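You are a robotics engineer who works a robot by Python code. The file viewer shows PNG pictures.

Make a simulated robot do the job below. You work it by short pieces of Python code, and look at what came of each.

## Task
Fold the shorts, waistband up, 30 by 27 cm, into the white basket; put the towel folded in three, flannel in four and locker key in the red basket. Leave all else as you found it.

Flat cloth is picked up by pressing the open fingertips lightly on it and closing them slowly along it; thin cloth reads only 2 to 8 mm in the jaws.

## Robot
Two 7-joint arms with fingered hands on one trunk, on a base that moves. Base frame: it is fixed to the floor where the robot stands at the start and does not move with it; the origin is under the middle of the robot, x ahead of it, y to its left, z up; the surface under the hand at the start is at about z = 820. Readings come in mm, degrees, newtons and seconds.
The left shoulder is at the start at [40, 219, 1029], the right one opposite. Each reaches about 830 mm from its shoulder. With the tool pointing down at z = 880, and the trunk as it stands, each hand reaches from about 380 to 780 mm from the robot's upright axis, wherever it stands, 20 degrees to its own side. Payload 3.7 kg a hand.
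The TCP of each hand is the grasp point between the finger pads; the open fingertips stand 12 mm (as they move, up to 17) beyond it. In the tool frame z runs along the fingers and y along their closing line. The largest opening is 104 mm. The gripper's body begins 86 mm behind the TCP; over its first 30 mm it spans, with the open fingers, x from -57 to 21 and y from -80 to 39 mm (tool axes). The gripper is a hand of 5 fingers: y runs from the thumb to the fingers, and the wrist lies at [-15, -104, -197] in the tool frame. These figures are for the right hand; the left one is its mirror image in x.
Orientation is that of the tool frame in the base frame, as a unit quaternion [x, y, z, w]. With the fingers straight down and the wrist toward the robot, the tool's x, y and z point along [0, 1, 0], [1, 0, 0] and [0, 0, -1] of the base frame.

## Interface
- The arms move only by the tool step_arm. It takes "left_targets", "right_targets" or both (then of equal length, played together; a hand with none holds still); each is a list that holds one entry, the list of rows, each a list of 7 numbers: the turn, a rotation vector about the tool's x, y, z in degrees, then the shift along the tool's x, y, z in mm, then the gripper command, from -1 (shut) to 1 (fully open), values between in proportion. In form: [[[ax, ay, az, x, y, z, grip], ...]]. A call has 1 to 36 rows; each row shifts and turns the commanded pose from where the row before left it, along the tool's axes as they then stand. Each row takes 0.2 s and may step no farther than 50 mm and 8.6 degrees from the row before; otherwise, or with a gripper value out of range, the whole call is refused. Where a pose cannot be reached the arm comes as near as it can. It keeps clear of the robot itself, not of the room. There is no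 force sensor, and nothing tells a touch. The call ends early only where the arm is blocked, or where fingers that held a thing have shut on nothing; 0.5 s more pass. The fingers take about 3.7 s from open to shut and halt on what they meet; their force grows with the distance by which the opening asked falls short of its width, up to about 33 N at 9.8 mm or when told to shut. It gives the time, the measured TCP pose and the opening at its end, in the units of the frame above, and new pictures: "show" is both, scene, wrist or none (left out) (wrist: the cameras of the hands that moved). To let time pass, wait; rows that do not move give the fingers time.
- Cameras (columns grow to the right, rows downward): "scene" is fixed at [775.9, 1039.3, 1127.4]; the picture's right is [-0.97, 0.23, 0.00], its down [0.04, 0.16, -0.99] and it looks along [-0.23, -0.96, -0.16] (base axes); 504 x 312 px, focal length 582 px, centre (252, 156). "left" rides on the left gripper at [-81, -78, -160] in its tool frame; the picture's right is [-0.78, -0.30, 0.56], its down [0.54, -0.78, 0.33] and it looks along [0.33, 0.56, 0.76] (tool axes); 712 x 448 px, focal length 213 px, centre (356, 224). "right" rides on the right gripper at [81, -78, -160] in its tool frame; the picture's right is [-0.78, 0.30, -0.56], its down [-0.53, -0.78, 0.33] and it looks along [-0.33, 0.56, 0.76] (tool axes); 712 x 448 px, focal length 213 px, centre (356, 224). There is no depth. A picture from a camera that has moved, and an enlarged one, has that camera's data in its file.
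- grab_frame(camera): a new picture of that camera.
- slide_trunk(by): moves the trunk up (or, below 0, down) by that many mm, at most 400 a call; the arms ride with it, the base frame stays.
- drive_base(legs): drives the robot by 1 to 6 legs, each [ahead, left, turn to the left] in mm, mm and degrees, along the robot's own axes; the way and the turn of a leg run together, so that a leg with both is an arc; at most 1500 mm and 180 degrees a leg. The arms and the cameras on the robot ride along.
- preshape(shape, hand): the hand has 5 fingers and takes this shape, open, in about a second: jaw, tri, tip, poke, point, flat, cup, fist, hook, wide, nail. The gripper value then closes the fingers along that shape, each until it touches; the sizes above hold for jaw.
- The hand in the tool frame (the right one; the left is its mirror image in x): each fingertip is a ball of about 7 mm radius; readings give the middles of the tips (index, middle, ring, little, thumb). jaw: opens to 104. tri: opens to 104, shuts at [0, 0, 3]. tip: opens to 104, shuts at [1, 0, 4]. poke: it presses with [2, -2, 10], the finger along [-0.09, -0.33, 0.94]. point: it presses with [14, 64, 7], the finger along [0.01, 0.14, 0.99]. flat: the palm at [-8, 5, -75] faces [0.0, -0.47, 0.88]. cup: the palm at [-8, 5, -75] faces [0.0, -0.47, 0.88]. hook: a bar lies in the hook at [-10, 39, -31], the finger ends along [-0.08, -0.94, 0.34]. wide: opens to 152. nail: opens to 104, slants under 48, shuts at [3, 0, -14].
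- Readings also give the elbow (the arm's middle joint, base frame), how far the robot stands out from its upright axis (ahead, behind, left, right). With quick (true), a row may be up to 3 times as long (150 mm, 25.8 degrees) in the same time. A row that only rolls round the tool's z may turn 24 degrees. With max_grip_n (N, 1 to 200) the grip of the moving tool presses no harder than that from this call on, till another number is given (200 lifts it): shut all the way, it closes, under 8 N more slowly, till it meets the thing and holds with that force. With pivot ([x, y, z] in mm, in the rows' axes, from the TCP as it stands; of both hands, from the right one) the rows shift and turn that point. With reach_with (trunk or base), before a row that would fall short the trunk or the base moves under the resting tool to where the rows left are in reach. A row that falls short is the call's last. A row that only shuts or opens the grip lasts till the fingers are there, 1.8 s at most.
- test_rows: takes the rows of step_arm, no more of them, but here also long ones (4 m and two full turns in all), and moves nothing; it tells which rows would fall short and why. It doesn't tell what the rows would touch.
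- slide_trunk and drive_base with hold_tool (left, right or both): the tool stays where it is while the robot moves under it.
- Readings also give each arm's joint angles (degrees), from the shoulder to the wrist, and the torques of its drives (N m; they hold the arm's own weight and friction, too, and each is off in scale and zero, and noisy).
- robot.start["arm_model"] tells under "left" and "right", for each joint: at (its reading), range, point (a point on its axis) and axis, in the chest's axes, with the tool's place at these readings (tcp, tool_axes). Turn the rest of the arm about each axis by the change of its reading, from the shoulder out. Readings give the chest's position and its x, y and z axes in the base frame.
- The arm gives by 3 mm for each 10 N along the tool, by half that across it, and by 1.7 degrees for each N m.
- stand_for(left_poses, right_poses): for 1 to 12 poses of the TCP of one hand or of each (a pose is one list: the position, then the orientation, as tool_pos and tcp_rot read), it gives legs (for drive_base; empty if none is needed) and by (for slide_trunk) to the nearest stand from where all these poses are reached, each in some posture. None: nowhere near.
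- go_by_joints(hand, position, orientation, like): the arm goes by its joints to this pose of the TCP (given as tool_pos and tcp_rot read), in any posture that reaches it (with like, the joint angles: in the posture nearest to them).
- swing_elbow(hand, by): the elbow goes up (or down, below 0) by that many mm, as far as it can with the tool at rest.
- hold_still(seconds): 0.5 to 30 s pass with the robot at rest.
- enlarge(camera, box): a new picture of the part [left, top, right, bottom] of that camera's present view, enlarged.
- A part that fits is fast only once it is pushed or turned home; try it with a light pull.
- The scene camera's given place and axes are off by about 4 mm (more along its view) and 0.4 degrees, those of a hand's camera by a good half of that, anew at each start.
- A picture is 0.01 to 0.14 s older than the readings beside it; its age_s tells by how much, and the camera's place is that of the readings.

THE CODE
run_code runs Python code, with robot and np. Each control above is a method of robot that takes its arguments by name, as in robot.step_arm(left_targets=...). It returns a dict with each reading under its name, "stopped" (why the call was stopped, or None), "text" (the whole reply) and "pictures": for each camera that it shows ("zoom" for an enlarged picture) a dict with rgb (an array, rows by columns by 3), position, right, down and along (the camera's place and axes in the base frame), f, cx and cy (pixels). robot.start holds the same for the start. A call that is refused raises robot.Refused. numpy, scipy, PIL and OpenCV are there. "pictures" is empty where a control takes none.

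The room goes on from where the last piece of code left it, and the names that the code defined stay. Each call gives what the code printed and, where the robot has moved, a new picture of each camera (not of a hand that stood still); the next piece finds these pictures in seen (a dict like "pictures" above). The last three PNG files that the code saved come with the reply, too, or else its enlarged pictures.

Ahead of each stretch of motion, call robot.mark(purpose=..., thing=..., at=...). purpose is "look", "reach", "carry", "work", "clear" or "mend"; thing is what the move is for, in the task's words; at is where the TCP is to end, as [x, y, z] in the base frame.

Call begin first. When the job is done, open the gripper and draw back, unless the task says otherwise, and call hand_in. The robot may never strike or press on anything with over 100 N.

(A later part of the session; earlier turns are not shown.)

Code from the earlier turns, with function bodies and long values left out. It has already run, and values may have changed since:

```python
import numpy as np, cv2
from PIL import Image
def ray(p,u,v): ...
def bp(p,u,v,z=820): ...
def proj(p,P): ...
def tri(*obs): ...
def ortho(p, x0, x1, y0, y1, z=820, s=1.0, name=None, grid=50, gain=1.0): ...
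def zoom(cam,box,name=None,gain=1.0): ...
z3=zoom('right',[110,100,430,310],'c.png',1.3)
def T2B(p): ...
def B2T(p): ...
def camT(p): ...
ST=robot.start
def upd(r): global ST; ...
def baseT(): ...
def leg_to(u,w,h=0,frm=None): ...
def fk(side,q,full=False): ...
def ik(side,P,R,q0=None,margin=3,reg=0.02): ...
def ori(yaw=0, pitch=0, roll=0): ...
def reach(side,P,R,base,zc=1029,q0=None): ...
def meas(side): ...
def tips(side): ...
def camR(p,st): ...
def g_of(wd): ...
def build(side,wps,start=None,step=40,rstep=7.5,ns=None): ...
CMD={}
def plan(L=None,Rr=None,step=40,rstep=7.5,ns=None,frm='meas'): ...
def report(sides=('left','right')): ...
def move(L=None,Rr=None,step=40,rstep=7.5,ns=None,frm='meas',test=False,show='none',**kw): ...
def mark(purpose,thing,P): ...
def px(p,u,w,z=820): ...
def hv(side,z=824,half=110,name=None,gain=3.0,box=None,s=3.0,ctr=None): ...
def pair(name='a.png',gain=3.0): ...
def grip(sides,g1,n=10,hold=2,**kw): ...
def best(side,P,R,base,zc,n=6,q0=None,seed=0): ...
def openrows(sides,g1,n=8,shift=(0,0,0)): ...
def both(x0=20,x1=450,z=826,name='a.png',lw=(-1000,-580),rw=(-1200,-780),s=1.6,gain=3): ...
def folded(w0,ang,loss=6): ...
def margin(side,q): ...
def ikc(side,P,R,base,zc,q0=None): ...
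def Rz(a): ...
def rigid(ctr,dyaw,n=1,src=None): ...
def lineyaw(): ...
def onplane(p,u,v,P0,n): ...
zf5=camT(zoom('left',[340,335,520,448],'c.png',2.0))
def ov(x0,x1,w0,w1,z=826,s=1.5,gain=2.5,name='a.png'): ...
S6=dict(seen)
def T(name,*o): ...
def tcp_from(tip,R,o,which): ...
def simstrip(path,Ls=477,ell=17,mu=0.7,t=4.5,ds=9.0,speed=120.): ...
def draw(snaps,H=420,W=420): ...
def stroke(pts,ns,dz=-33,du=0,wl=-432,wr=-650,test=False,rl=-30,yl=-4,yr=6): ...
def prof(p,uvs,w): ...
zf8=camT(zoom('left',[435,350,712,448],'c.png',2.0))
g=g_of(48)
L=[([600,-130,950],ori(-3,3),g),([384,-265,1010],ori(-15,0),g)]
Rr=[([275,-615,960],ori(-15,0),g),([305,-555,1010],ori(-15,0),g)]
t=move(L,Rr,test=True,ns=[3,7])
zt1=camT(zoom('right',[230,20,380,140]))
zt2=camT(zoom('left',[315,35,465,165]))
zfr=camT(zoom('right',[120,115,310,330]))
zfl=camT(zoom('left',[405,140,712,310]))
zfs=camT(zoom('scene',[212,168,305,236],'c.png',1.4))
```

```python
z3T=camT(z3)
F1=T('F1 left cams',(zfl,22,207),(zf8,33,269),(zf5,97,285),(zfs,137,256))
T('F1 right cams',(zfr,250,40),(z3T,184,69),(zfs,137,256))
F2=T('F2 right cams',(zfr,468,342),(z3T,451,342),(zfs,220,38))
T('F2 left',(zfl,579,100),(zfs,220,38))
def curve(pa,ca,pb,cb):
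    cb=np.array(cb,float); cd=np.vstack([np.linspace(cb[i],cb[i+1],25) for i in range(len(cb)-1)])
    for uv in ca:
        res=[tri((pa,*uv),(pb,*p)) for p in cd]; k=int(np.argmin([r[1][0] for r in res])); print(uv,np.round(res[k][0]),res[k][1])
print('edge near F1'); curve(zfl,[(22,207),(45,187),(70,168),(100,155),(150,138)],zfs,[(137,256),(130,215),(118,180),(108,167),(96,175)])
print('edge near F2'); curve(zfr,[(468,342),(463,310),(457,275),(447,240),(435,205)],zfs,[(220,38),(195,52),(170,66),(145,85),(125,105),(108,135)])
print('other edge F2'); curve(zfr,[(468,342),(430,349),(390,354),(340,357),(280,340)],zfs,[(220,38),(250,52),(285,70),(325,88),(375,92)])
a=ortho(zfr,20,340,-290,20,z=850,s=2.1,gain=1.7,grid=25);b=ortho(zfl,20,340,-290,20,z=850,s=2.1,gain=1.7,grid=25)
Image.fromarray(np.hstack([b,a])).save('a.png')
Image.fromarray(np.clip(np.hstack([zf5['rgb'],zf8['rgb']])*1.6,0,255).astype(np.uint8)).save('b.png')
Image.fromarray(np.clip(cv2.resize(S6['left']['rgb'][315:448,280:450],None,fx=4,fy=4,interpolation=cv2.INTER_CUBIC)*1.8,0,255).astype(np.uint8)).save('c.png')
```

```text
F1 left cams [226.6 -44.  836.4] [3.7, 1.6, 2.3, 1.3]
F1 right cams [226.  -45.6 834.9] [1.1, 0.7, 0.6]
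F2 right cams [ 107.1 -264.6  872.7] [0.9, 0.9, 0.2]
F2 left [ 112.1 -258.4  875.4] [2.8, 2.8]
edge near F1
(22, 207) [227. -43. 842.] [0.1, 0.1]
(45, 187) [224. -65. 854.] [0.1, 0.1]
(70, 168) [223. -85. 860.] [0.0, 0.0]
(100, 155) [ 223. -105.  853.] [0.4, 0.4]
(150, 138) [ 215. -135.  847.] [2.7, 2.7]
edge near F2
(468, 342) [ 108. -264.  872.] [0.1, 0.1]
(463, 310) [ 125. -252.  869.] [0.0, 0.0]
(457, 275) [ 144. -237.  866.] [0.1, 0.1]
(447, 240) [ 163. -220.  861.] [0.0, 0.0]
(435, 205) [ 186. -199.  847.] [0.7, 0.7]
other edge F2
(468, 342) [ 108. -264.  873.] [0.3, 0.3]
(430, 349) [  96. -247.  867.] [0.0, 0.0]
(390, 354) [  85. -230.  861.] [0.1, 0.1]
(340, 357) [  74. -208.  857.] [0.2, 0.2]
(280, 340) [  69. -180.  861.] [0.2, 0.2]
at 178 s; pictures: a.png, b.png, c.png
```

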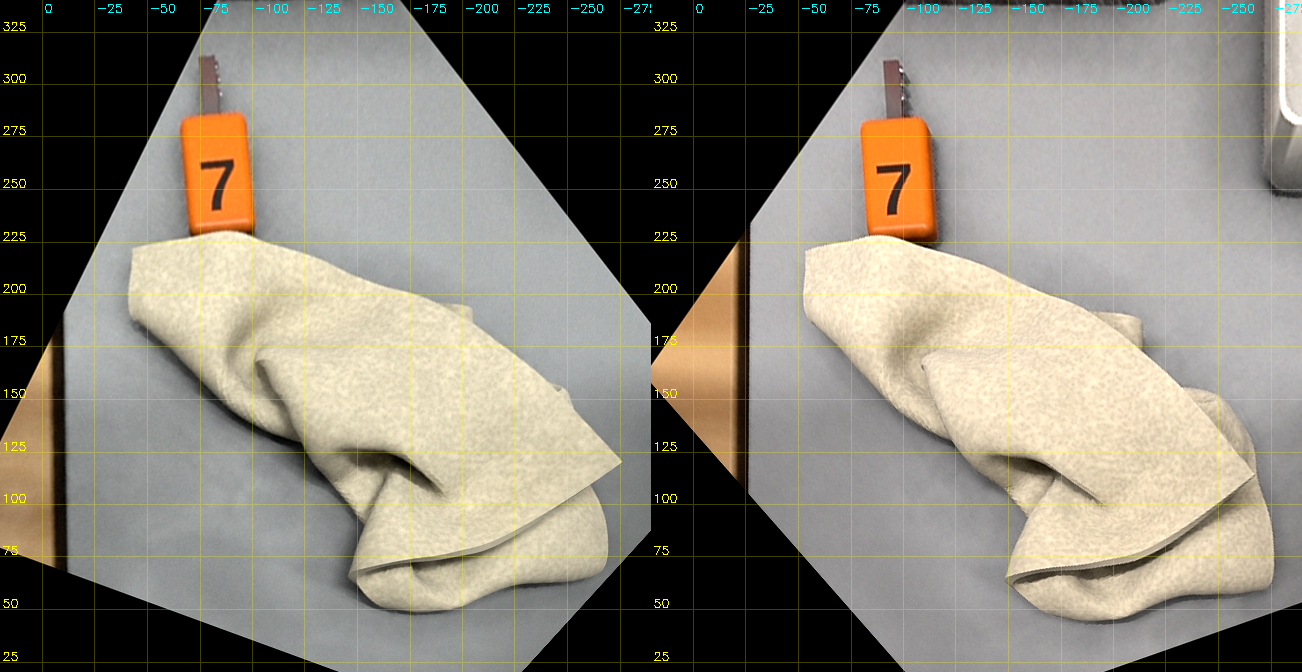

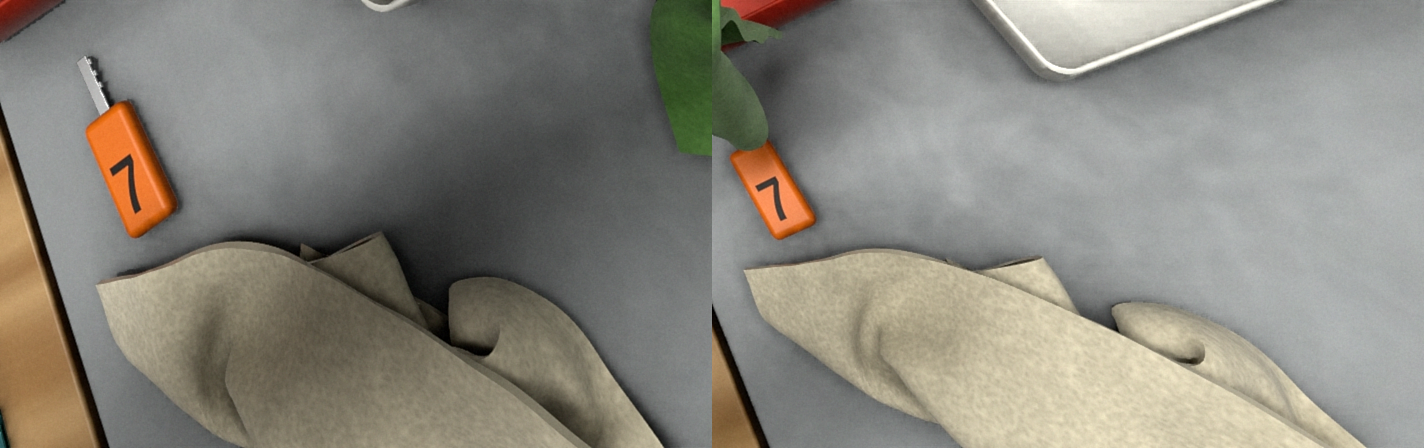

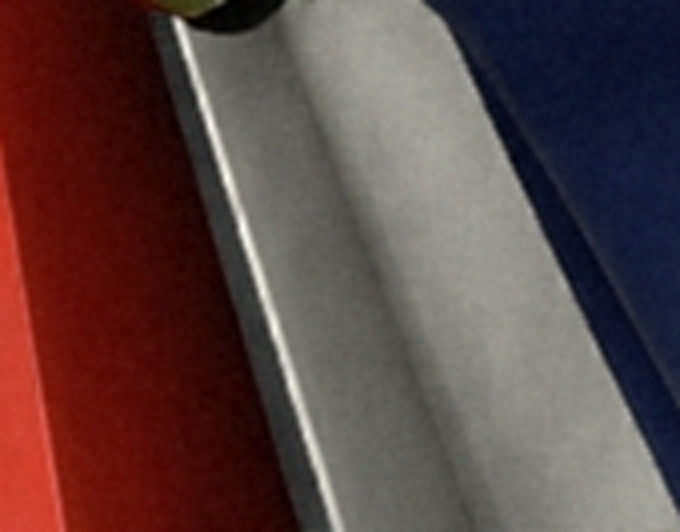

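```python
T('fold under F2',(zf5,450,284),(zf8,401,308),(zfl,430,90))
T('fold under F2 b',(zfr,458,265),(z3T,432,285))
T('key top near-left',(zfr,309,62),(zfs,90,245)); T('key 7',(zfr,352,55),(zfl,50,147),(zf5,125,185),(zf8,57,200),(zfs,18,241))
o=48; g=g_of(o)
RL=ori(0,-24,-18); RR=ori(-53,-25)
PL=tcp_from([236,-80,849],RL,o,'f'); PR=tcp_from([132+0.6*12,-246-0.8*12,858],RR,o,'f'); print(PL,PR)
print('L tips',np.round(PL+np.array(ST['left_fingertips'])@RL.T)); print('R tips',np.round(PR+np.array(ST['right_fingertips'])@RR.T))
print('cams',PL+RL@[-81,-78,-160],PR+RR@[81,-78,-160])
L=[(PL+[0,10,70],RL,g),(PL+[2,0,30],RL,g)]
Rr=[(PR+[0,-15,70],RR,g),(PR+[1,-2,30],RR,g)]
t=move(L,Rr,test=True,ns=[8,3])
```

```text
fold under F2 [ 163.9 -234.1  852.4] [4.2, 11.2, 13.6]
fold under F2 b [ 138.7 -235.8  883.7] [5.2, 5.2]
key top near-left [236.8 -75.2 833.1] [1.7, 1.7]
key 7 [261.  -84.7 835. ] [5.6, 2.4, 3.0, 2.7, 1.7]
[209.22740895 -78.76393202 865.08416938] [ 123.30903318 -234.51197477  874.72639726]
L tips [[237. -85. 850.]
 [234. -69. 847.]
 [235. -53. 845.]
 [239. -35. 850.]
 [179. -80. 875.]]
R tips [[ 144. -252.  859.]
 [ 131. -262.  859.]
 [ 118. -275.  861.]
 [ 110. -289.  872.]
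 [ 105. -210.  886.]]
cams [ 210.04436016 -106.35679074 1058.689352  ] [ 186.14908047 -183.31068268 1052.6998676 ]
11 rows: every row is in reach
left fingertips at the last pose, as now bent (base frame): [[594.0, 1.0, 880.0], [590.0, 18.0, 876.0], [588.0, 34.0, 874.0], [589.0, 52.0, 880.0], [536.0, 0.0, 905.0]]
right fingertips at the last pose, as now bent (base frame): [[524.0, -179.0, 888.0], [512.0, -191.0, 888.0], [501.0, -204.0, 891.0], [495.0, -219.0, 901.0], [480.0, -143.0, 915.0]]
at 178 s; pictures: scene
```

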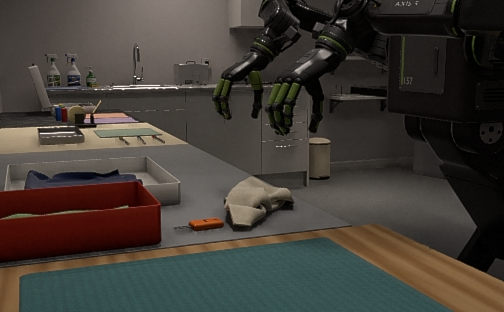

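```python
mark('reach','flannel',PL)
r=move(L,Rr,ns=[8,3])
za,zb=pair('a.png',1.8)
zs=camT(zoom('scene',[180,140,305,236],'b.png',1.8))
print(np.round(tips('left')),np.round(tips('right')))
```

```text
left [211.1 -78.9 895. ] w 48.5  err [-0.2 -0.1 -0.1] 0.3deg q [84, 29, -88, 68, 88, -67, 47]
right [ 125.  -238.   904.5] w 47.2  err [ 0.7 -1.5 -0.2] 0.2deg q [101, 17, -111, 86, -89, 79, -59]
t 181.8 base [-379.2 -195.8    0. ] chest z 1156.8
[[239. -86. 880.]
 [236. -70. 877.]
 [237. -53. 875.]
 [241. -35. 880.]
 [180. -80. 905.]] [[ 146. -256.  888.]
 [ 133. -266.  888.]
 [ 120. -278.  891.]
 [ 111. -292.  901.]
 [ 107. -213.  916.]]
at 182 s; pictures: scene, right, left, a.png, b.png
```

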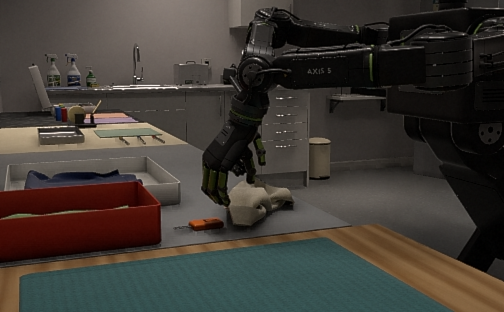

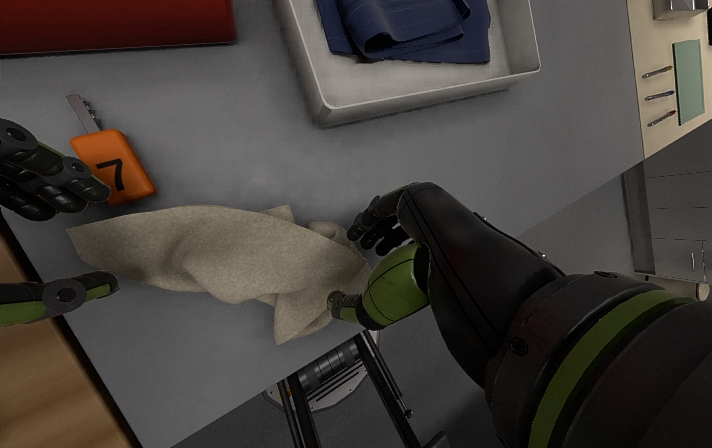

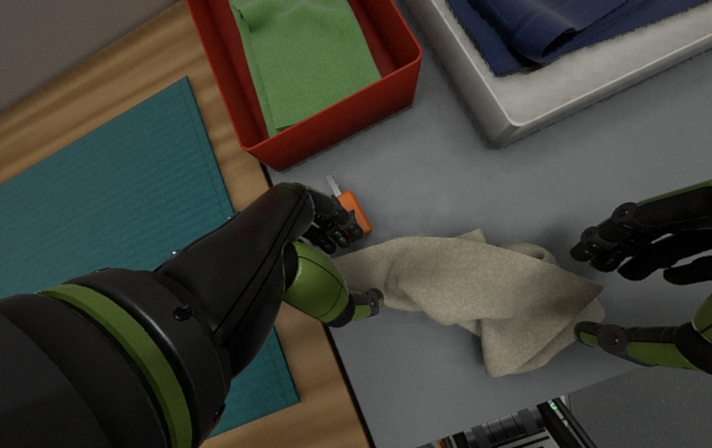

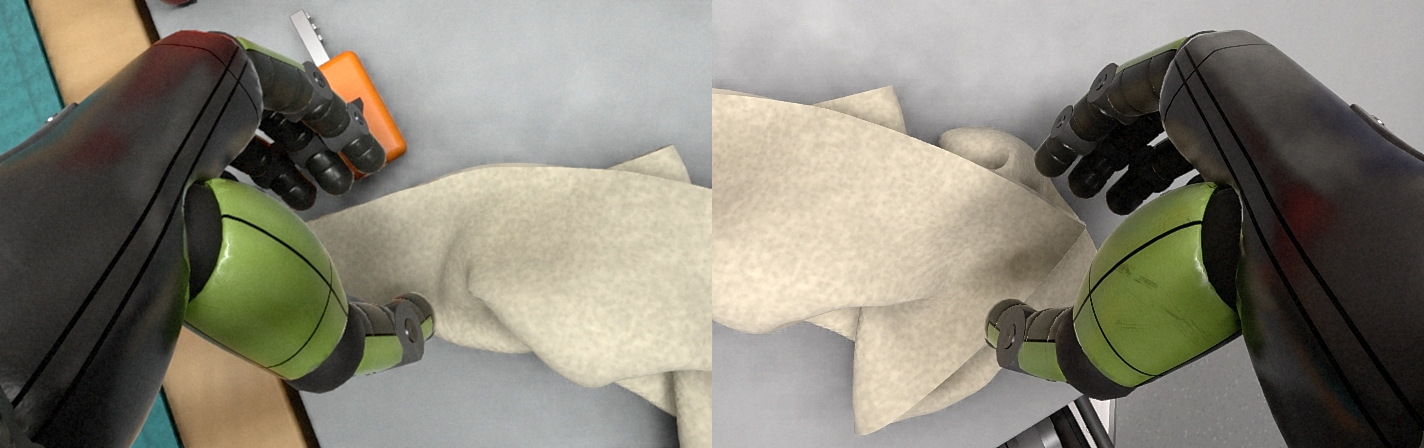

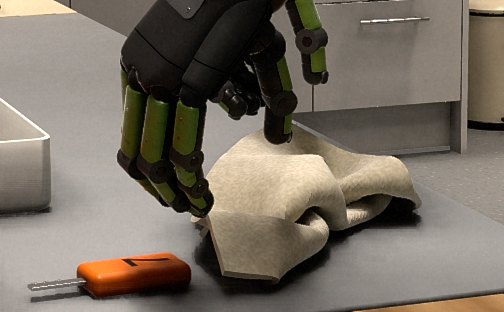

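```python
T('F2',(zb,374,226),(zfr,468,342),(z3T,451,342)); print([np.round(bp(zb,*uv,z)) for uv,z in (((374,226),872),((345,205),870),((315,186),868),((280,168),866))])
print([np.round(bp(za,*uv,z)) for uv,z in (((315,220),842),((345,208),851),((380,196),857),((420,184),857))])
T('loop under',(zb,228,135),(zf5,450,284),(zf8,401,308))
T('loop under2',(zb,228,135),(camT(seen['left']),497,245))
print('key',[np.round(bp(za,*uv,834)) for uv in ((405,150),(362,180),(355,52))])
```

```text
F2 [ 108.1 -265.5  869.8] [0.4, 1.1, 1.0]
[array([ 109., -265.,  872.]), array([ 123., -256.,  870.]), array([ 135., -247.,  868.]), array([ 148., -236.,  866.])]
[array([228., -48., 842.]), array([227., -64., 851.]), array([225., -82., 857.]), array([ 223., -100.,  857.])]
loop under [ 165.  -225.8  828.9] [0.5, 0.3, 0.4]
loop under2 [ 165.  -230.1  804.7] [1.7, 1.7]
key [array([242., -99., 834.]), array([237., -74., 834.]), array([297., -96., 834.])]
at 182 s; pictures: none, as the robot has not moved
```

```python
PL=PL+[1,0,0]; PR=PR+[0,0,-1]
PL2=PL+[-13,0,1]; PR2=PR+np.array([-0.6*15,0.8*15,1])
r=move([(PL,RL,g),(PL2,RL,g_of(16)),(PL2,RL,-1),(PL2,RL,-1)],[(PR,RR,g),(PR2,RR,g_of(16)),(PR2,RR,-1),(PR2,RR,-1)],ns=[4,6,1,1],frm='cmd')
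print(ST['left_fingertips'],ST['right_fingertips'])
za,zb=pair('a.png',1.8)
zs=camT(zoom('scene',[180,140,305,236],'b.png',1.8))
```

```text
left [197.3 -78.8 865.4] w 0.0  err [ 0.   0.  -0.7] 0.4deg q [80, 30, -89, 71, 85, -64, 50]
right [ 115.5 -223.7  874. ] w 0.0  err [ 1.1 -1.1 -0.7] 0.1deg q [98, 15, -112, 86, -91, 77, -56]
t 186.3 base [-379.2 -195.8    0. ] chest z 1156.8
[[-6.9, 7.5, 4.5], [11.9, 6.0, 2.2], [27.4, 0.9, 1.0], [42.1, 2.2, -12.3], [-0.2, -2.6, 0.1]] [[6.8, 2.1, 4.0], [-7.7, 3.9, 3.8], [-27.8, -0.2, 0.7], [-41.7, 1.8, -12.4], [-1.1, -5.9, 3.1]]
at 186 s; pictures: scene, right, left, a.png, b.png
```

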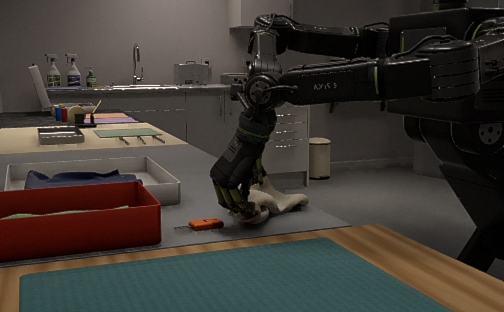

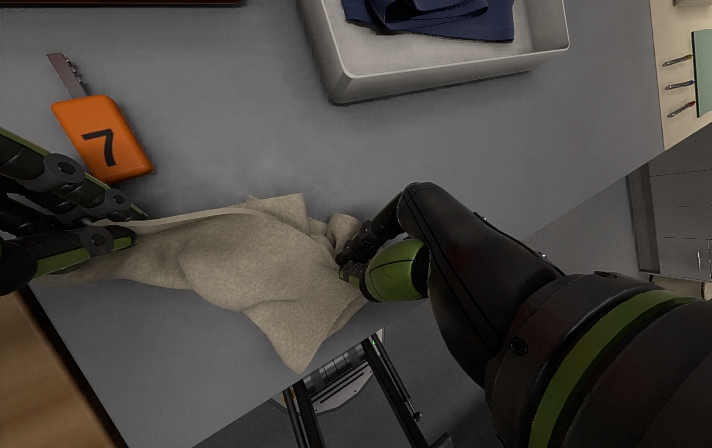

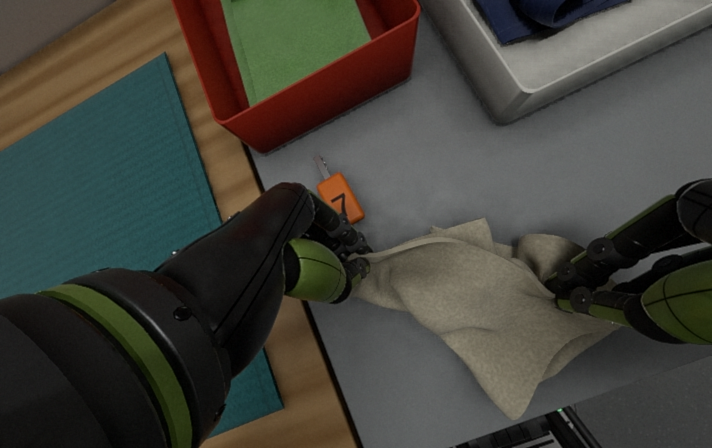

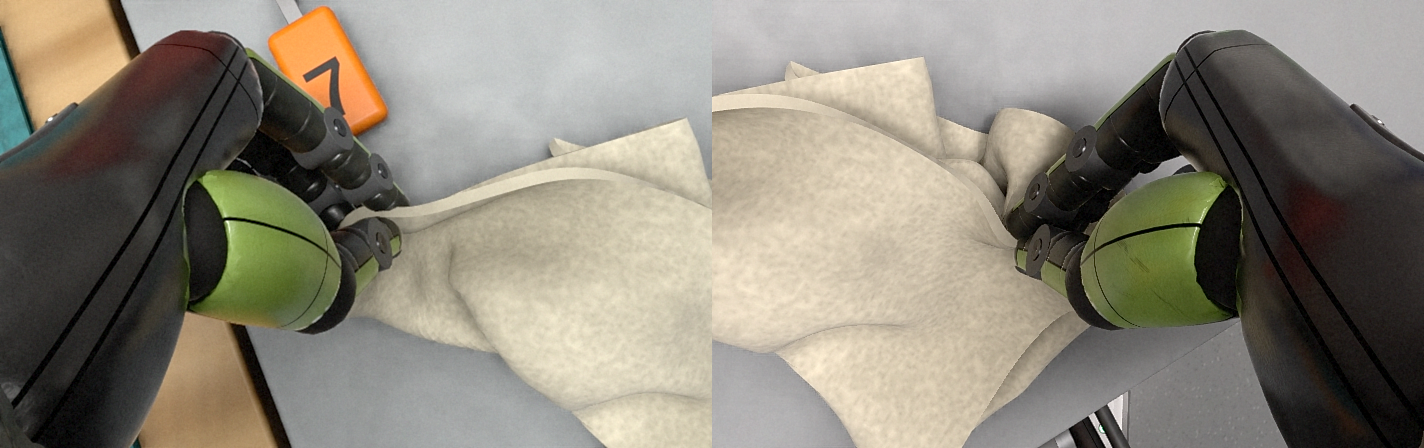

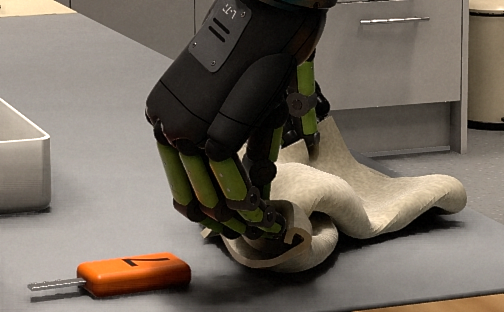

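```python
z=zoom('left',[520,240,660,350],'a.png',2.2)
z=zoom('right',[300,220,400,320],'b.png',2.2)
z=zoom('scene',[235,160,305,215],'c.png',2.2)
```

```text
at 186 s; pictures: a.png, b.png, c.png
```

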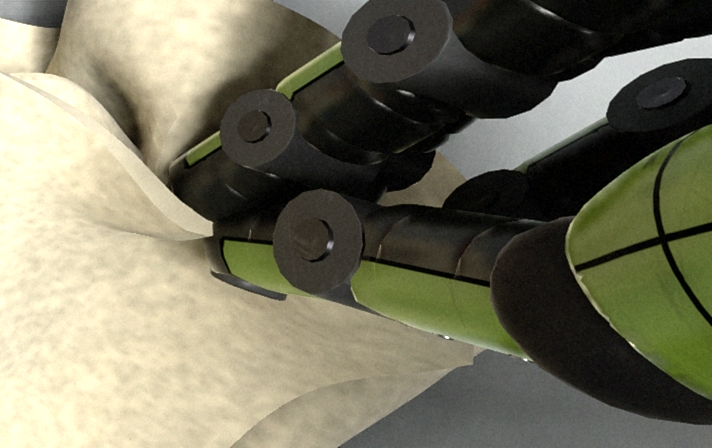

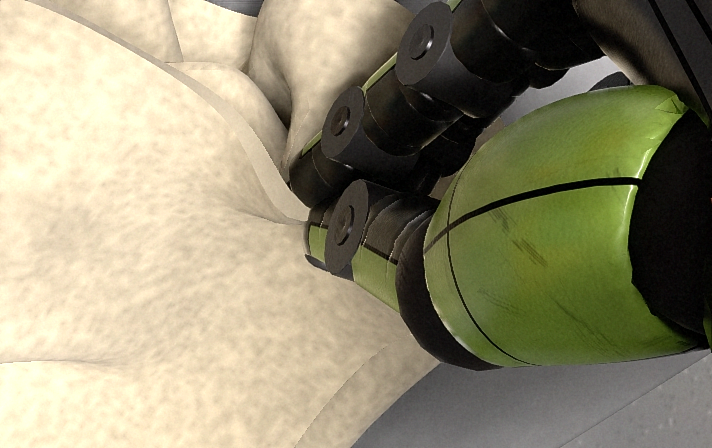

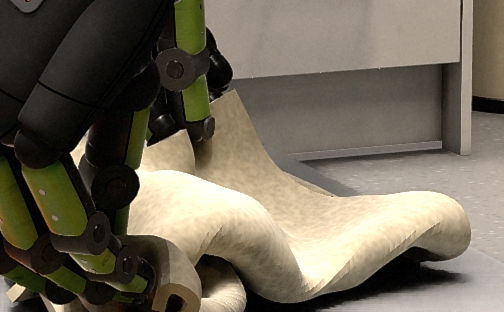

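```python
mark('mend','flannel',PR2)
r=move(None,[(PR2,RR,g_of(30)),(PR2,RR,g_of(30))],ns=[2,1],frm='cmd')
zA=camT(zoom('left',[500,220,680,360],'a.png',2.0))
zB=camT(zoom('right',[280,200,420,340],'b.png',2.0))
zC=camT(zoom('scene',[235,160,305,215],'c.png',2.2))
print(np.round(tips('right')))
```

```text
right [ 115.6 -223.7  874. ] w 29.5  err [ 1.2 -1.2 -0.7] 0.2deg q [98, 15, -112, 86, -91, 77, -56]
t 188.1 base [-379.2 -195.8    0. ] chest z 1156.8
[[ 132. -234.  862.]
 [ 118. -245.  861.]
 [ 105. -257.  864.]
 [  97. -271.  875.]
 [ 101. -207.  880.]]
at 188 s; pictures: scene, right, a.png, b.png, c.png
```

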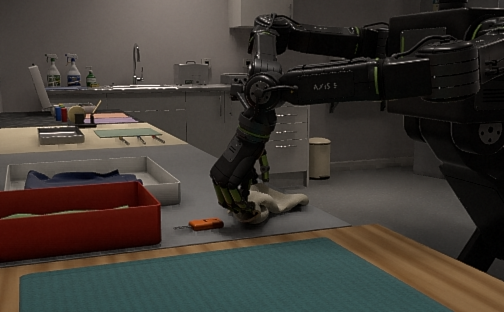

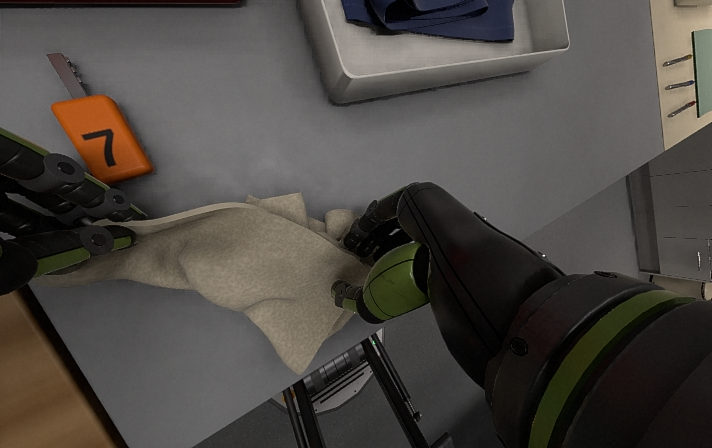

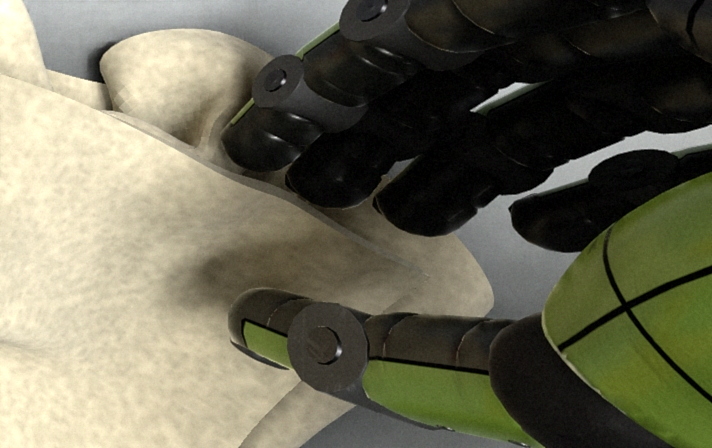

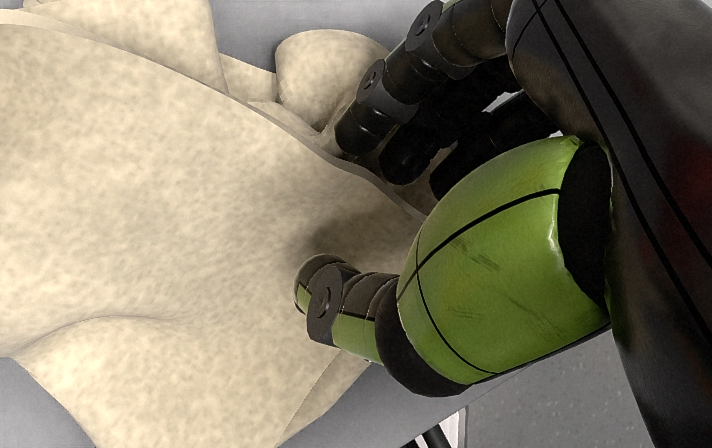

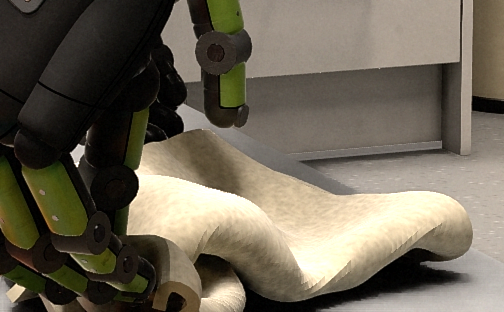

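```python
T('thumb disc',(zA,327,345),(zB,322,300)); T('index disc',(zA,275,80),(zB,370,80))
T('thumb disc r+scene',(zB,322,300),(zC,222,53))
curve(zB,[(230,97),(290,130),(340,162),(365,180),(385,195),(420,215)],zA,[(20,80),(105,110),(190,152),(260,182),(320,216),(380,250),(428,275)])
T('corner',(zA,428,276),(zC,203,130))
print('under',tri((zA,103,62),(zB,277,45)), tri((zA,493,295),(zC,300,170)))
print(np.round(proj(zA,tips('right'))[0]),np.round(proj(zB,tips('right'))[0]),np.round(proj(zC,tips('right'))[0]))
```

```text
thumb disc [ 103.5 -201.5  891.1] [0.2, 0.2]
index disc [ 143.2 -247.9  848.7] [0.4, 0.4]
thumb disc r+scene [ 104.3 -199.7  898.7] [2.3, 2.3]
(230, 97) [ 154. -204.  848.] [0.1, 0.1]
(290, 130) [ 137. -219.  845.] [0.1, 0.1]
(340, 162) [ 124. -228.  854.] [0.1, 0.1]
(365, 180) [ 115. -233.  855.] [0.0, 0.0]
(385, 195) [ 109. -237.  856.] [0.0, 0.0]
(420, 215) [  95. -248.  851.] [0.0, 0.0]
corner [  91.2 -247.5  859.5] [0.9, 0.9]
under (array([ 159.35884948, -232.5429555 ,  807.20241889]), [1.4, 1.4]) (array([  50.64705806, -278.80739088,  829.88627229]), [14.5, 14.5])
[[289. 143.]
 [362. 179.]
 [455. 213.]
 [597. 232.]
 [313. 330.]] [[359. 130.]
 [403. 159.]
 [452. 183.]
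 [515. 195.]
 [330. 284.]] [[114. 140.]
 [139. 133.]
 [159. 117.]
 [165.  81.]
 [217. 100.]]
at 188 s; pictures: none, as the robot has not moved
```

```python
d=np.array([-0.6,0.8,0]); P1=PR2+[1,0,-9]; P2=P1+d*15+[0,0,1]
r=move(None,[(P1,RR,g_of(30)),(P2,RR,g_of(30))],ns=[2,3],frm='cmd')
zA=camT(zoom('left',[500,220,680,360],'a.png',2.0))
zB=camT(zoom('right',[280,200,420,340],'b.png',2.0))
zC=camT(zoom('scene',[235,160,305,215],'c.png',2.2))
```

```text
right [ 107.3 -211.8  866.6] w 29.8  err [ 1.  -1.3 -0.1] 0.2deg q [97, 13, -112, 87, -92, 77, -53]
t 189.6 base [-3.792e+02 -1.958e+02 -1.000e-01] chest z 1156.8
at 190 s; pictures: scene, right, a.png, b.png, c.png
```

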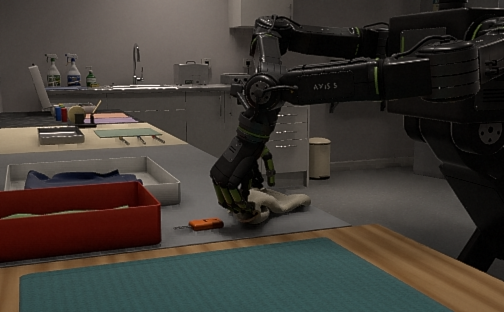

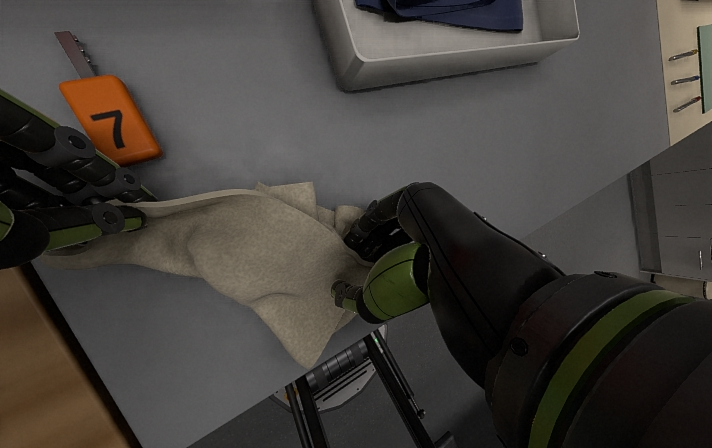

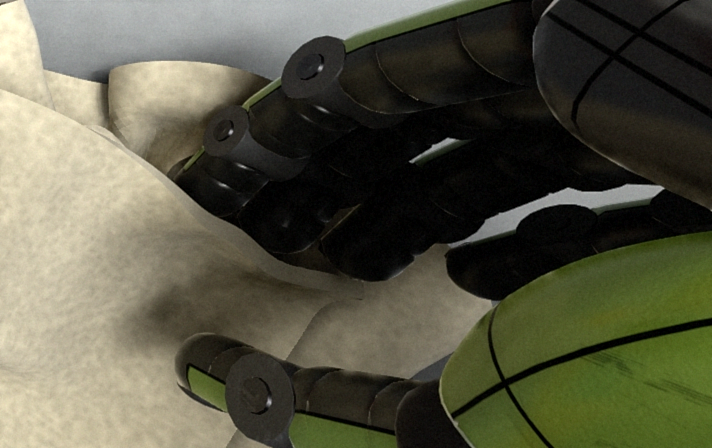

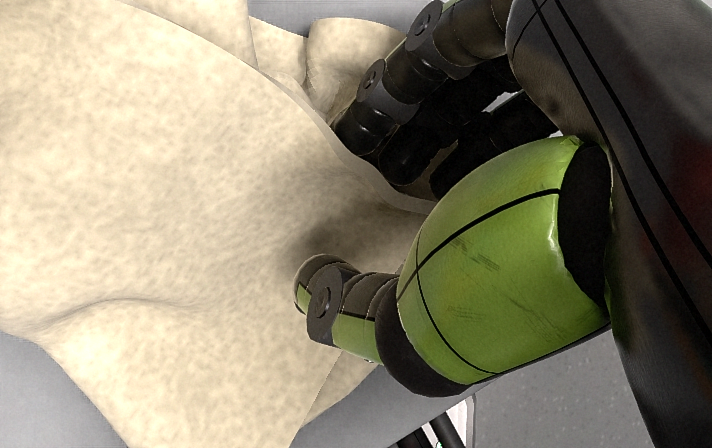

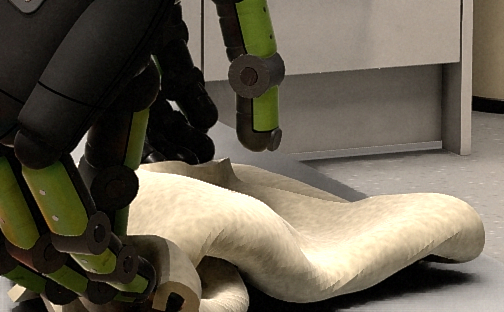

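```python
A=camT(zoom('left',[430,200,680,400])); B=camT(zoom('right',[210,170,420,380]))
# shift the left camera so that it agrees with the right one on the thumb's joint disc
o_,d_=ray(zB,322,300); Pd=meas('right')[0]; Xs,_=tri((zB,322,300),(zC,250,74)); print('disc',Xs)
o2,d2=ray(zA,257,397); off=Xs-(o2+d2*((Xs-o2)@d2)); print('off',off)
A2=dict(A); A2['position']=A['position']+off
def sweep(pa,pb,x0,x1,y0,y1,zs_,s=2.0,win=17):
    best=None
    for z in zs_:
        a=ortho(pa,x0,x1,y0,y1,z=z,s=s,grid=0).astype(np.float32).mean(2); b=ortho(pb,x0,x1,y0,y1,z=z,s=s,grid=0).astype(np.float32).mean(2)
        a=cv2.GaussianBlur(a,(0,0),1.2)-cv2.GaussianBlur(a,(0,0),5); b=cv2.GaussianBlur(b,(0,0),1.2)-cv2.GaussianBlur(b,(0,0),5)
        f=lambda m: cv2.GaussianBlur(m,(0,0),win/2.)
        c=f(a*b)/np.sqrt(f(a*a)*f(b*b)+1e-6)
        if best is None: best=c; Z=np.full_like(c,z)
        else: m=c>best; best[m]=c[m]; Z[m]=z
    return Z,best
Z,Cn=sweep(A2,B,20,220,-280,-100,np.arange(818,885,1.0))
print('      '+' '.join('%5d'%w for w in range(-130,-260,-10)))
for u in range(170,30,-10):
    print('%4d  '%u+' '.join(('%5d'%Z[int((220-u)*2),int((-100-w)*2)] if Cn[int((220-u)*2),int((-100-w)*2)]>0.45 else '    .') for w in range(-130,-260,-10)))
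im=ortho(B,20,220,-280,-100,z=850,s=3.5,grid=20,gain=1.8)
for t_ in tips('right'): cv2.circle(im,(int((-100-t_[1])*3.5),int((220-t_[0])*3.5)),24,(255,0,0),1)
Image.fromarray(im).save('a.png'); print(np.round(tips('right')))
```

```text
disc [  97.52034687 -187.42709915  892.69623714]
off [-1.38506175 -2.74449925  2.10988419]
       -130  -140  -150  -160  -170  -180  -190  -200  -210  -220  -230  -240  -250
 170      .     .     .     .     .   836   835   834   832   829   866   878   857
 160      .     .     .     .     .     .   840   835   829   881   860   848   836
 150      .     .     .     .     .     .     .   843     .   821   821   842   834
 140      .     .     .     .     .     .     .     .     .   827   826   840     .
 130      .     .     .     .     .     .     .   852   847   849   857   859   869
 120    866   876     .     .     .     .     .   846   849   849   851   862   864
 110    858   864     .     .     .     .   843   841   841   847   848   850   884
 100      .     .     .     .     .   843   839   837   836   848   847   844     .
  90    833   838   835   826     .   866     .   831   831   834   842   837     .
  80    831   839   837   835   835   833     .     .     .     .   833     .     .
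  70    835   842   841   836   835   835     .     .     .     .     .     .     .
  60    836   843   844   842   841   839     .     .     .     .     .     .     .
  50    834     .     .     .   848   845   842   839     .     .   864     .     .
  40      .     .     .     .     .     .   839   834     .     .     .     .     .
[[ 124. -223.  854.]
 [ 110. -233.  854.]
 [  97. -245.  857.]
 [  89. -259.  868.]
 [  93. -195.  873.]]
at 190 s; pictures: a.png
```

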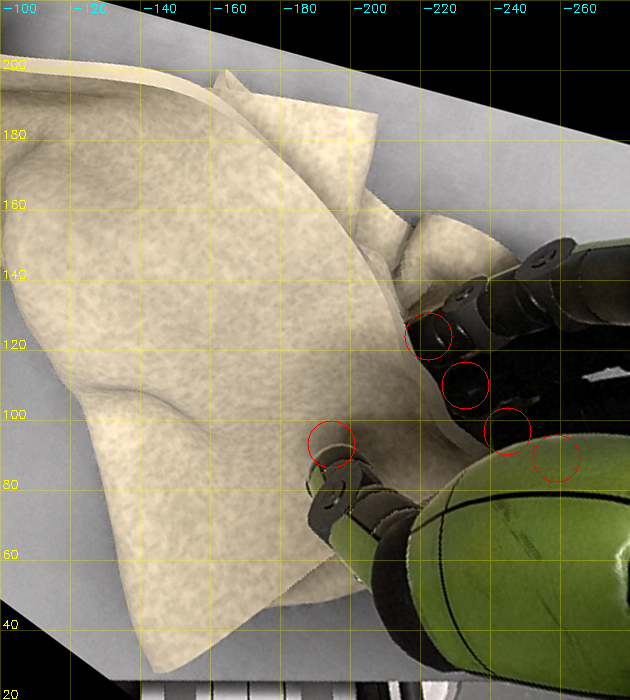

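```python
RR2=ori(-45,11,6); o2=42
P3=tcp_from([120,-230,853],RR2,o2,'f'); print(P3,'thumb',P3+RR2@[0,-(o2/2+8),3],'cam',P3+RR2@[81,-78,-160])
Pm=tcp_from([120,-230,855],ori(-49,-7,3),o2,'f')
Rr=[(Pm,ori(-49,-7,3),g_of(o2)),(P3,RR2,g_of(o2))]
t=move(None,Rr,test=True,ns=[3,4],frm='cmd')
if 'fall short' not in t:
    r=move(None,Rr,ns=[3,4],frm='cmd')
    zA=camT(zoom('left',[470,220,680,390],'a.png',2.0))
    zB=camT(zoom('right',[260,190,420,350],'b.png',2.0))
    zC=camT(zoom('scene',[225,150,315,215],'c.png',2.2))
```

```text
[  99.73238933 -210.32369161  851.56234704] thumb [  80.22733543 -190.375161    843.10013699] cam [  68.1155667   -88.4351857  1001.19044818]
7 rows: every row is in reach
right fingertips at the last pose, as now bent (base frame): [[495.0, -150.0, 852.0], [485.0, -164.0, 850.0], [475.0, -178.0, 853.0], [464.0, -190.0, 863.0], [456.0, -128.0, 844.0]]
right [ 100.2 -211.5  851.2] w 40.5  err [ 0.5 -1.2 -0.4] 0.3deg q [96, -1, -122, 97, -120, 95, -29]
t 191.3 base [-379.2 -195.8    0. ] chest z 1157.2
at 191 s; pictures: scene, right, a.png, b.png, c.png
```

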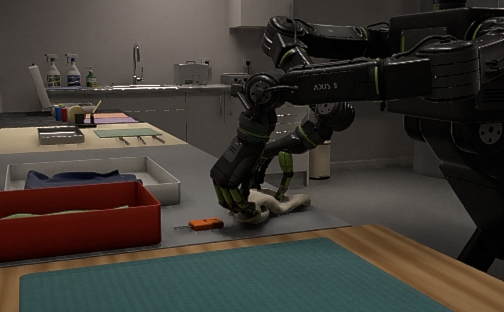

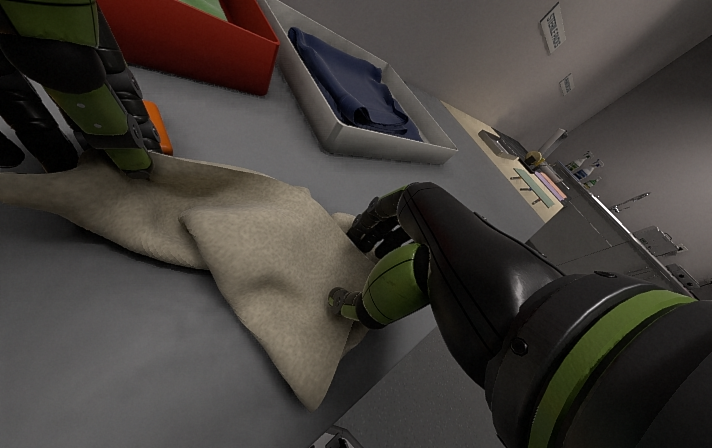

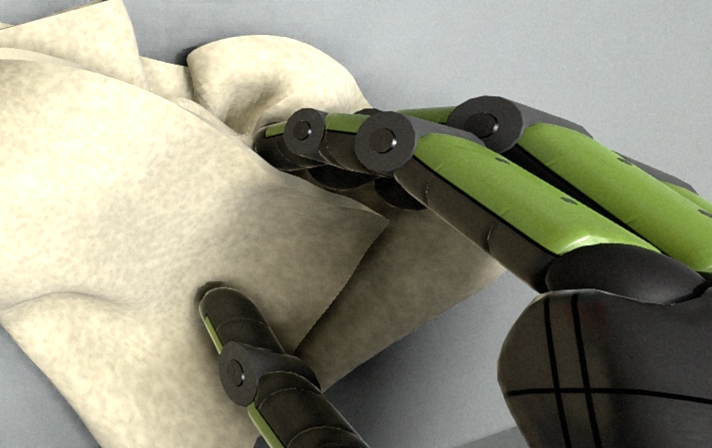

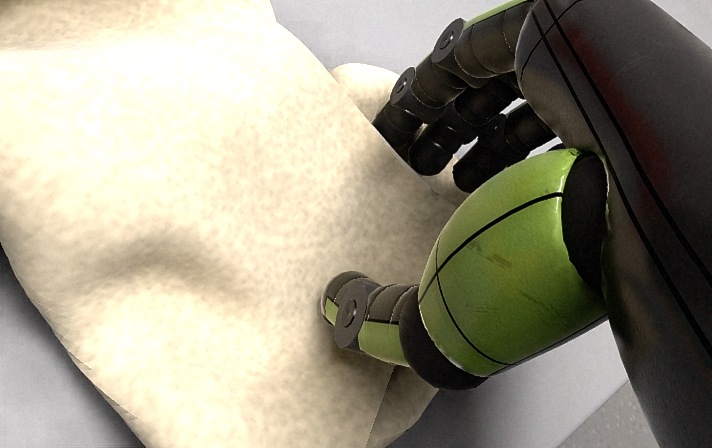

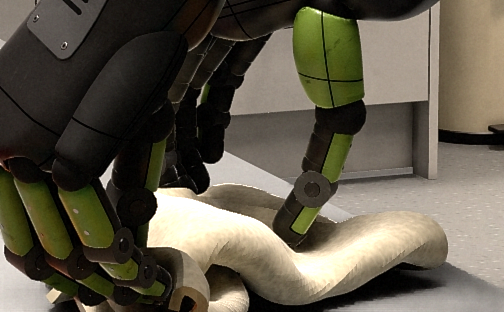

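```python
P4=P3+[0,0,-3]; P5=P3+[-1,1,-6]
r=move(None,[(P4,RR2,g_of(o2)),(P5,RR2,g_of(14)),(P5,RR2,-1),(P5,RR2,-1)],ns=[1,5,1,1],frm='cmd')
print(ST['right_fingertips'])
zA=camT(zoom('left',[470,220,680,390],'a.png',2.0))
zB=camT(zoom('right',[260,190,420,350],'b.png',2.0))
zC=camT(zoom('scene',[225,150,315,215],'c.png',2.2))
```

```text
right [  99.2 -210.8  845.6] w 6.8  err [ 0.5 -1.5  0. ] 0.4deg q [93, -1, -121, 96, -122, 96, -30]
t 193.8 base [-379.2 -195.8    0. ] chest z 1161.6
[[13.5, 7.7, 1.8], [-10.7, 9.5, 3.0], [-27.6, 7.3, -0.5], [-43.2, 9.5, -12.1], [2.4, 3.2, -3.0]]
at 194 s; pictures: scene, right, a.png, b.png, c.png
```

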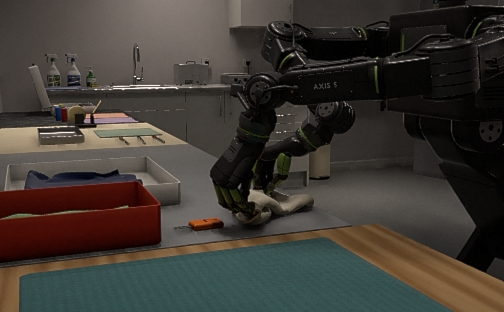

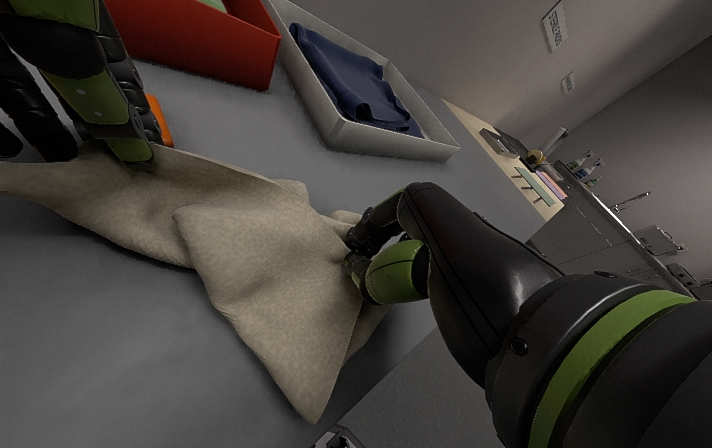

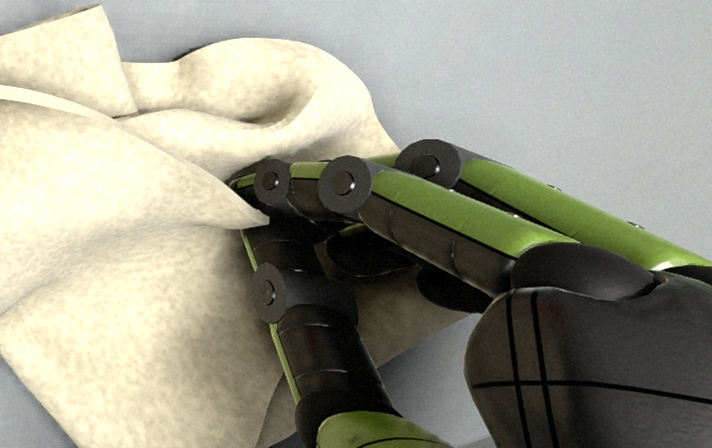

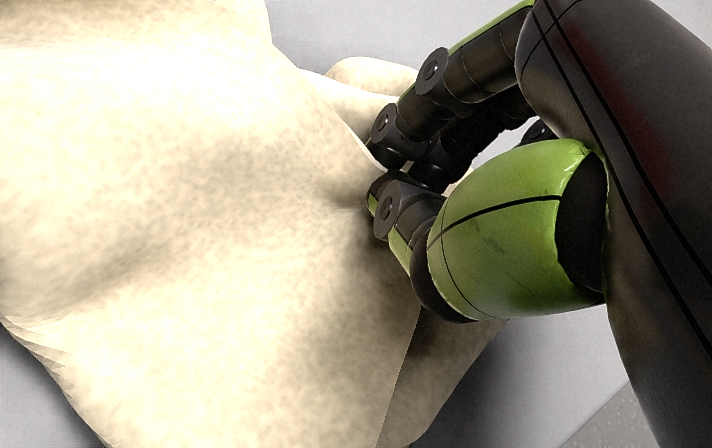

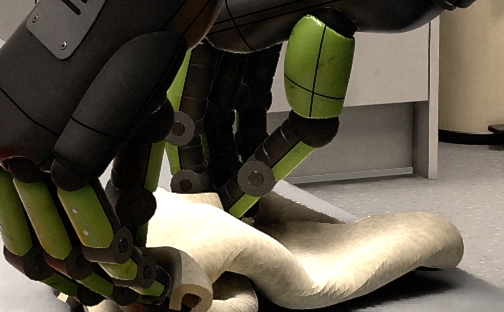

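```python
mark('work','flannel',[150,-260,1130])
L=[([190,-78,905],ori(0,-18,-15),-1),([150,-78,1000],ori(-10,0,-8),-1)]
Rr=[([105,-225,885],ori(-35,10,5),-1),([150,-260,1000],ori(5,5,5),-1)]
t=move(L,Rr,test=True,ns=[3,7],frm='cmd')
if 'fall short' not in t:
    r=move(L,Rr,ns=[3,7],frm='cmd')
    zA=camT(zoom('left',[320,30,640,400],'a.png',1.8))
    zB=camT(zoom('right',[100,60,420,400],'b.png',1.8))
    zC=camT(zoom('scene',[170,70,350,230],'c.png',1.8))
```

```text
10 rows: every row is in reach
left fingertips at the last pose, as now bent (base frame): [[512.0, -11.0, 996.0], [512.0, 8.0, 995.0], [506.0, 24.0, 995.0], [509.0, 40.0, 1006.0], [503.0, -3.0, 999.0]]
right fingertips at the last pose, as now bent (base frame): [[539.0, -175.0, 997.0], [542.0, -192.0, 997.0], [542.0, -210.0, 997.0], [545.0, -226.0, 1009.0], [533.0, -183.0, 1003.0]]
left [ 149.9  -78.6 1000.5] w 0.0  err [-0.1 -0.6  0.5] 0.3deg q [94, 44, -88, 107, 67, -66, 61]
right [ 150.1 -261.4 1000.6] w 3.5  err [ 0.1 -1.4  0.6] 0.1deg q [114, 32, -114, 110, -118, 58, -94]
t 196.8 base [-379.2 -195.8    0. ] chest z 1157.1
at 198 s; pictures: scene, right, left, a.png, b.png, c.png
```

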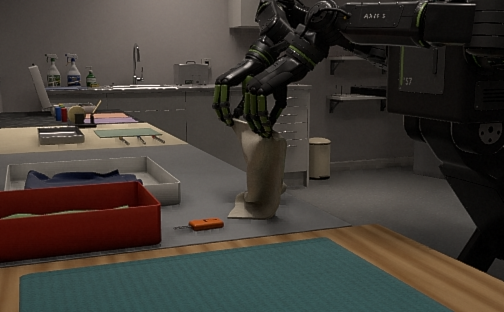

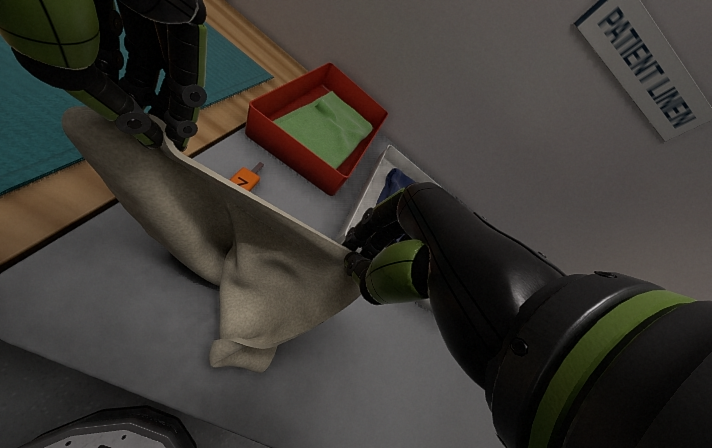

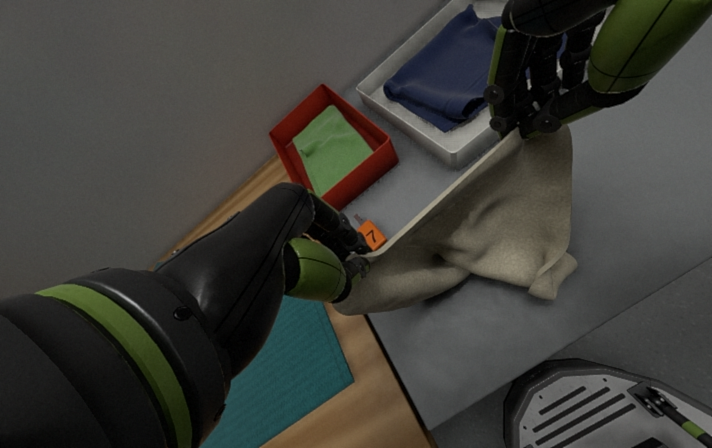

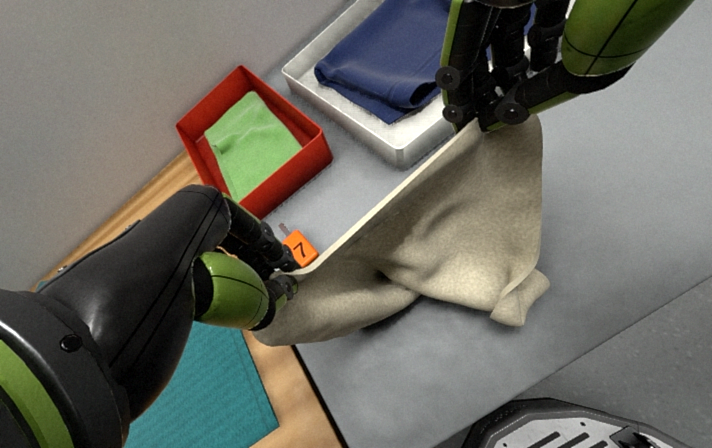

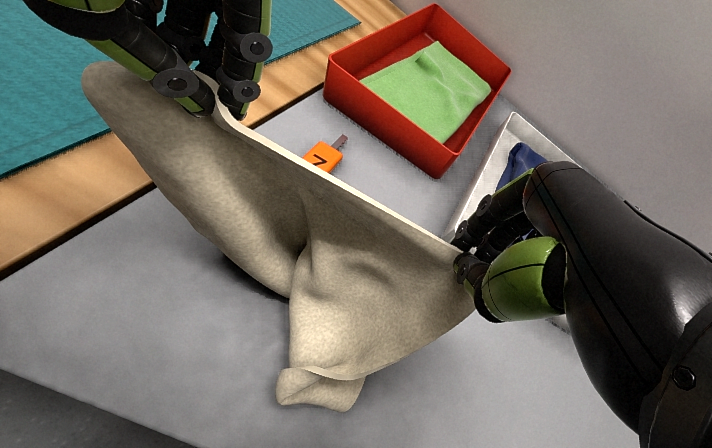

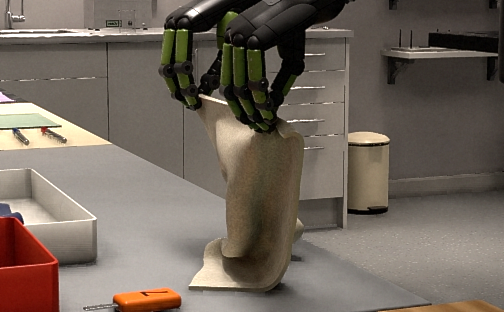

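```python
L=[([150,-80,1135],ori(-10,10,-5),-1)]
Rr=[([150,-258,1135],ori(10,10,5),-1)]
t=move(L,Rr,test=True,ns=[6],frm='cmd')
if 'fall short' not in t:
    r=move(L,Rr,ns=[6],frm='cmd')
    zA=camT(zoom('left',[300,30,640,420],'a.png',1.8))
    zB=camT(zoom('right',[60,60,420,420],'b.png',1.8))
    zC=camT(zoom('scene',[150,20,370,230],'c.png',1.8))
```

```text
6 rows: every row is in reach
left fingertips at the last pose, as now bent (base frame): [[513.0, -13.0, 1132.0], [513.0, 6.0, 1132.0], [507.0, 22.0, 1131.0], [508.0, 38.0, 1143.0], [504.0, -5.0, 1134.0]]
right fingertips at the last pose, as now bent (base frame): [[538.0, -172.0, 1133.0], [542.0, -191.0, 1131.0], [542.0, -208.0, 1133.0], [547.0, -223.0, 1144.0], [533.0, -182.0, 1137.0]]
left [ 150.9  -81.  1134.8] w 0.0  err [ 0.9 -1.  -0.2] 0.2deg q [107, 43, -82, 108, 71, -75, 60]
right [ 150.5 -260.1 1135. ] w 3.5  err [ 0.5 -2.1  0. ] 0.2deg q [126, 35, -106, 106, -101, 60, -110]
t 199.4 base [-379.2 -195.8    0. ] chest z 1156.9
at 201 s; pictures: scene, right, left, a.png, b.png, c.png
```

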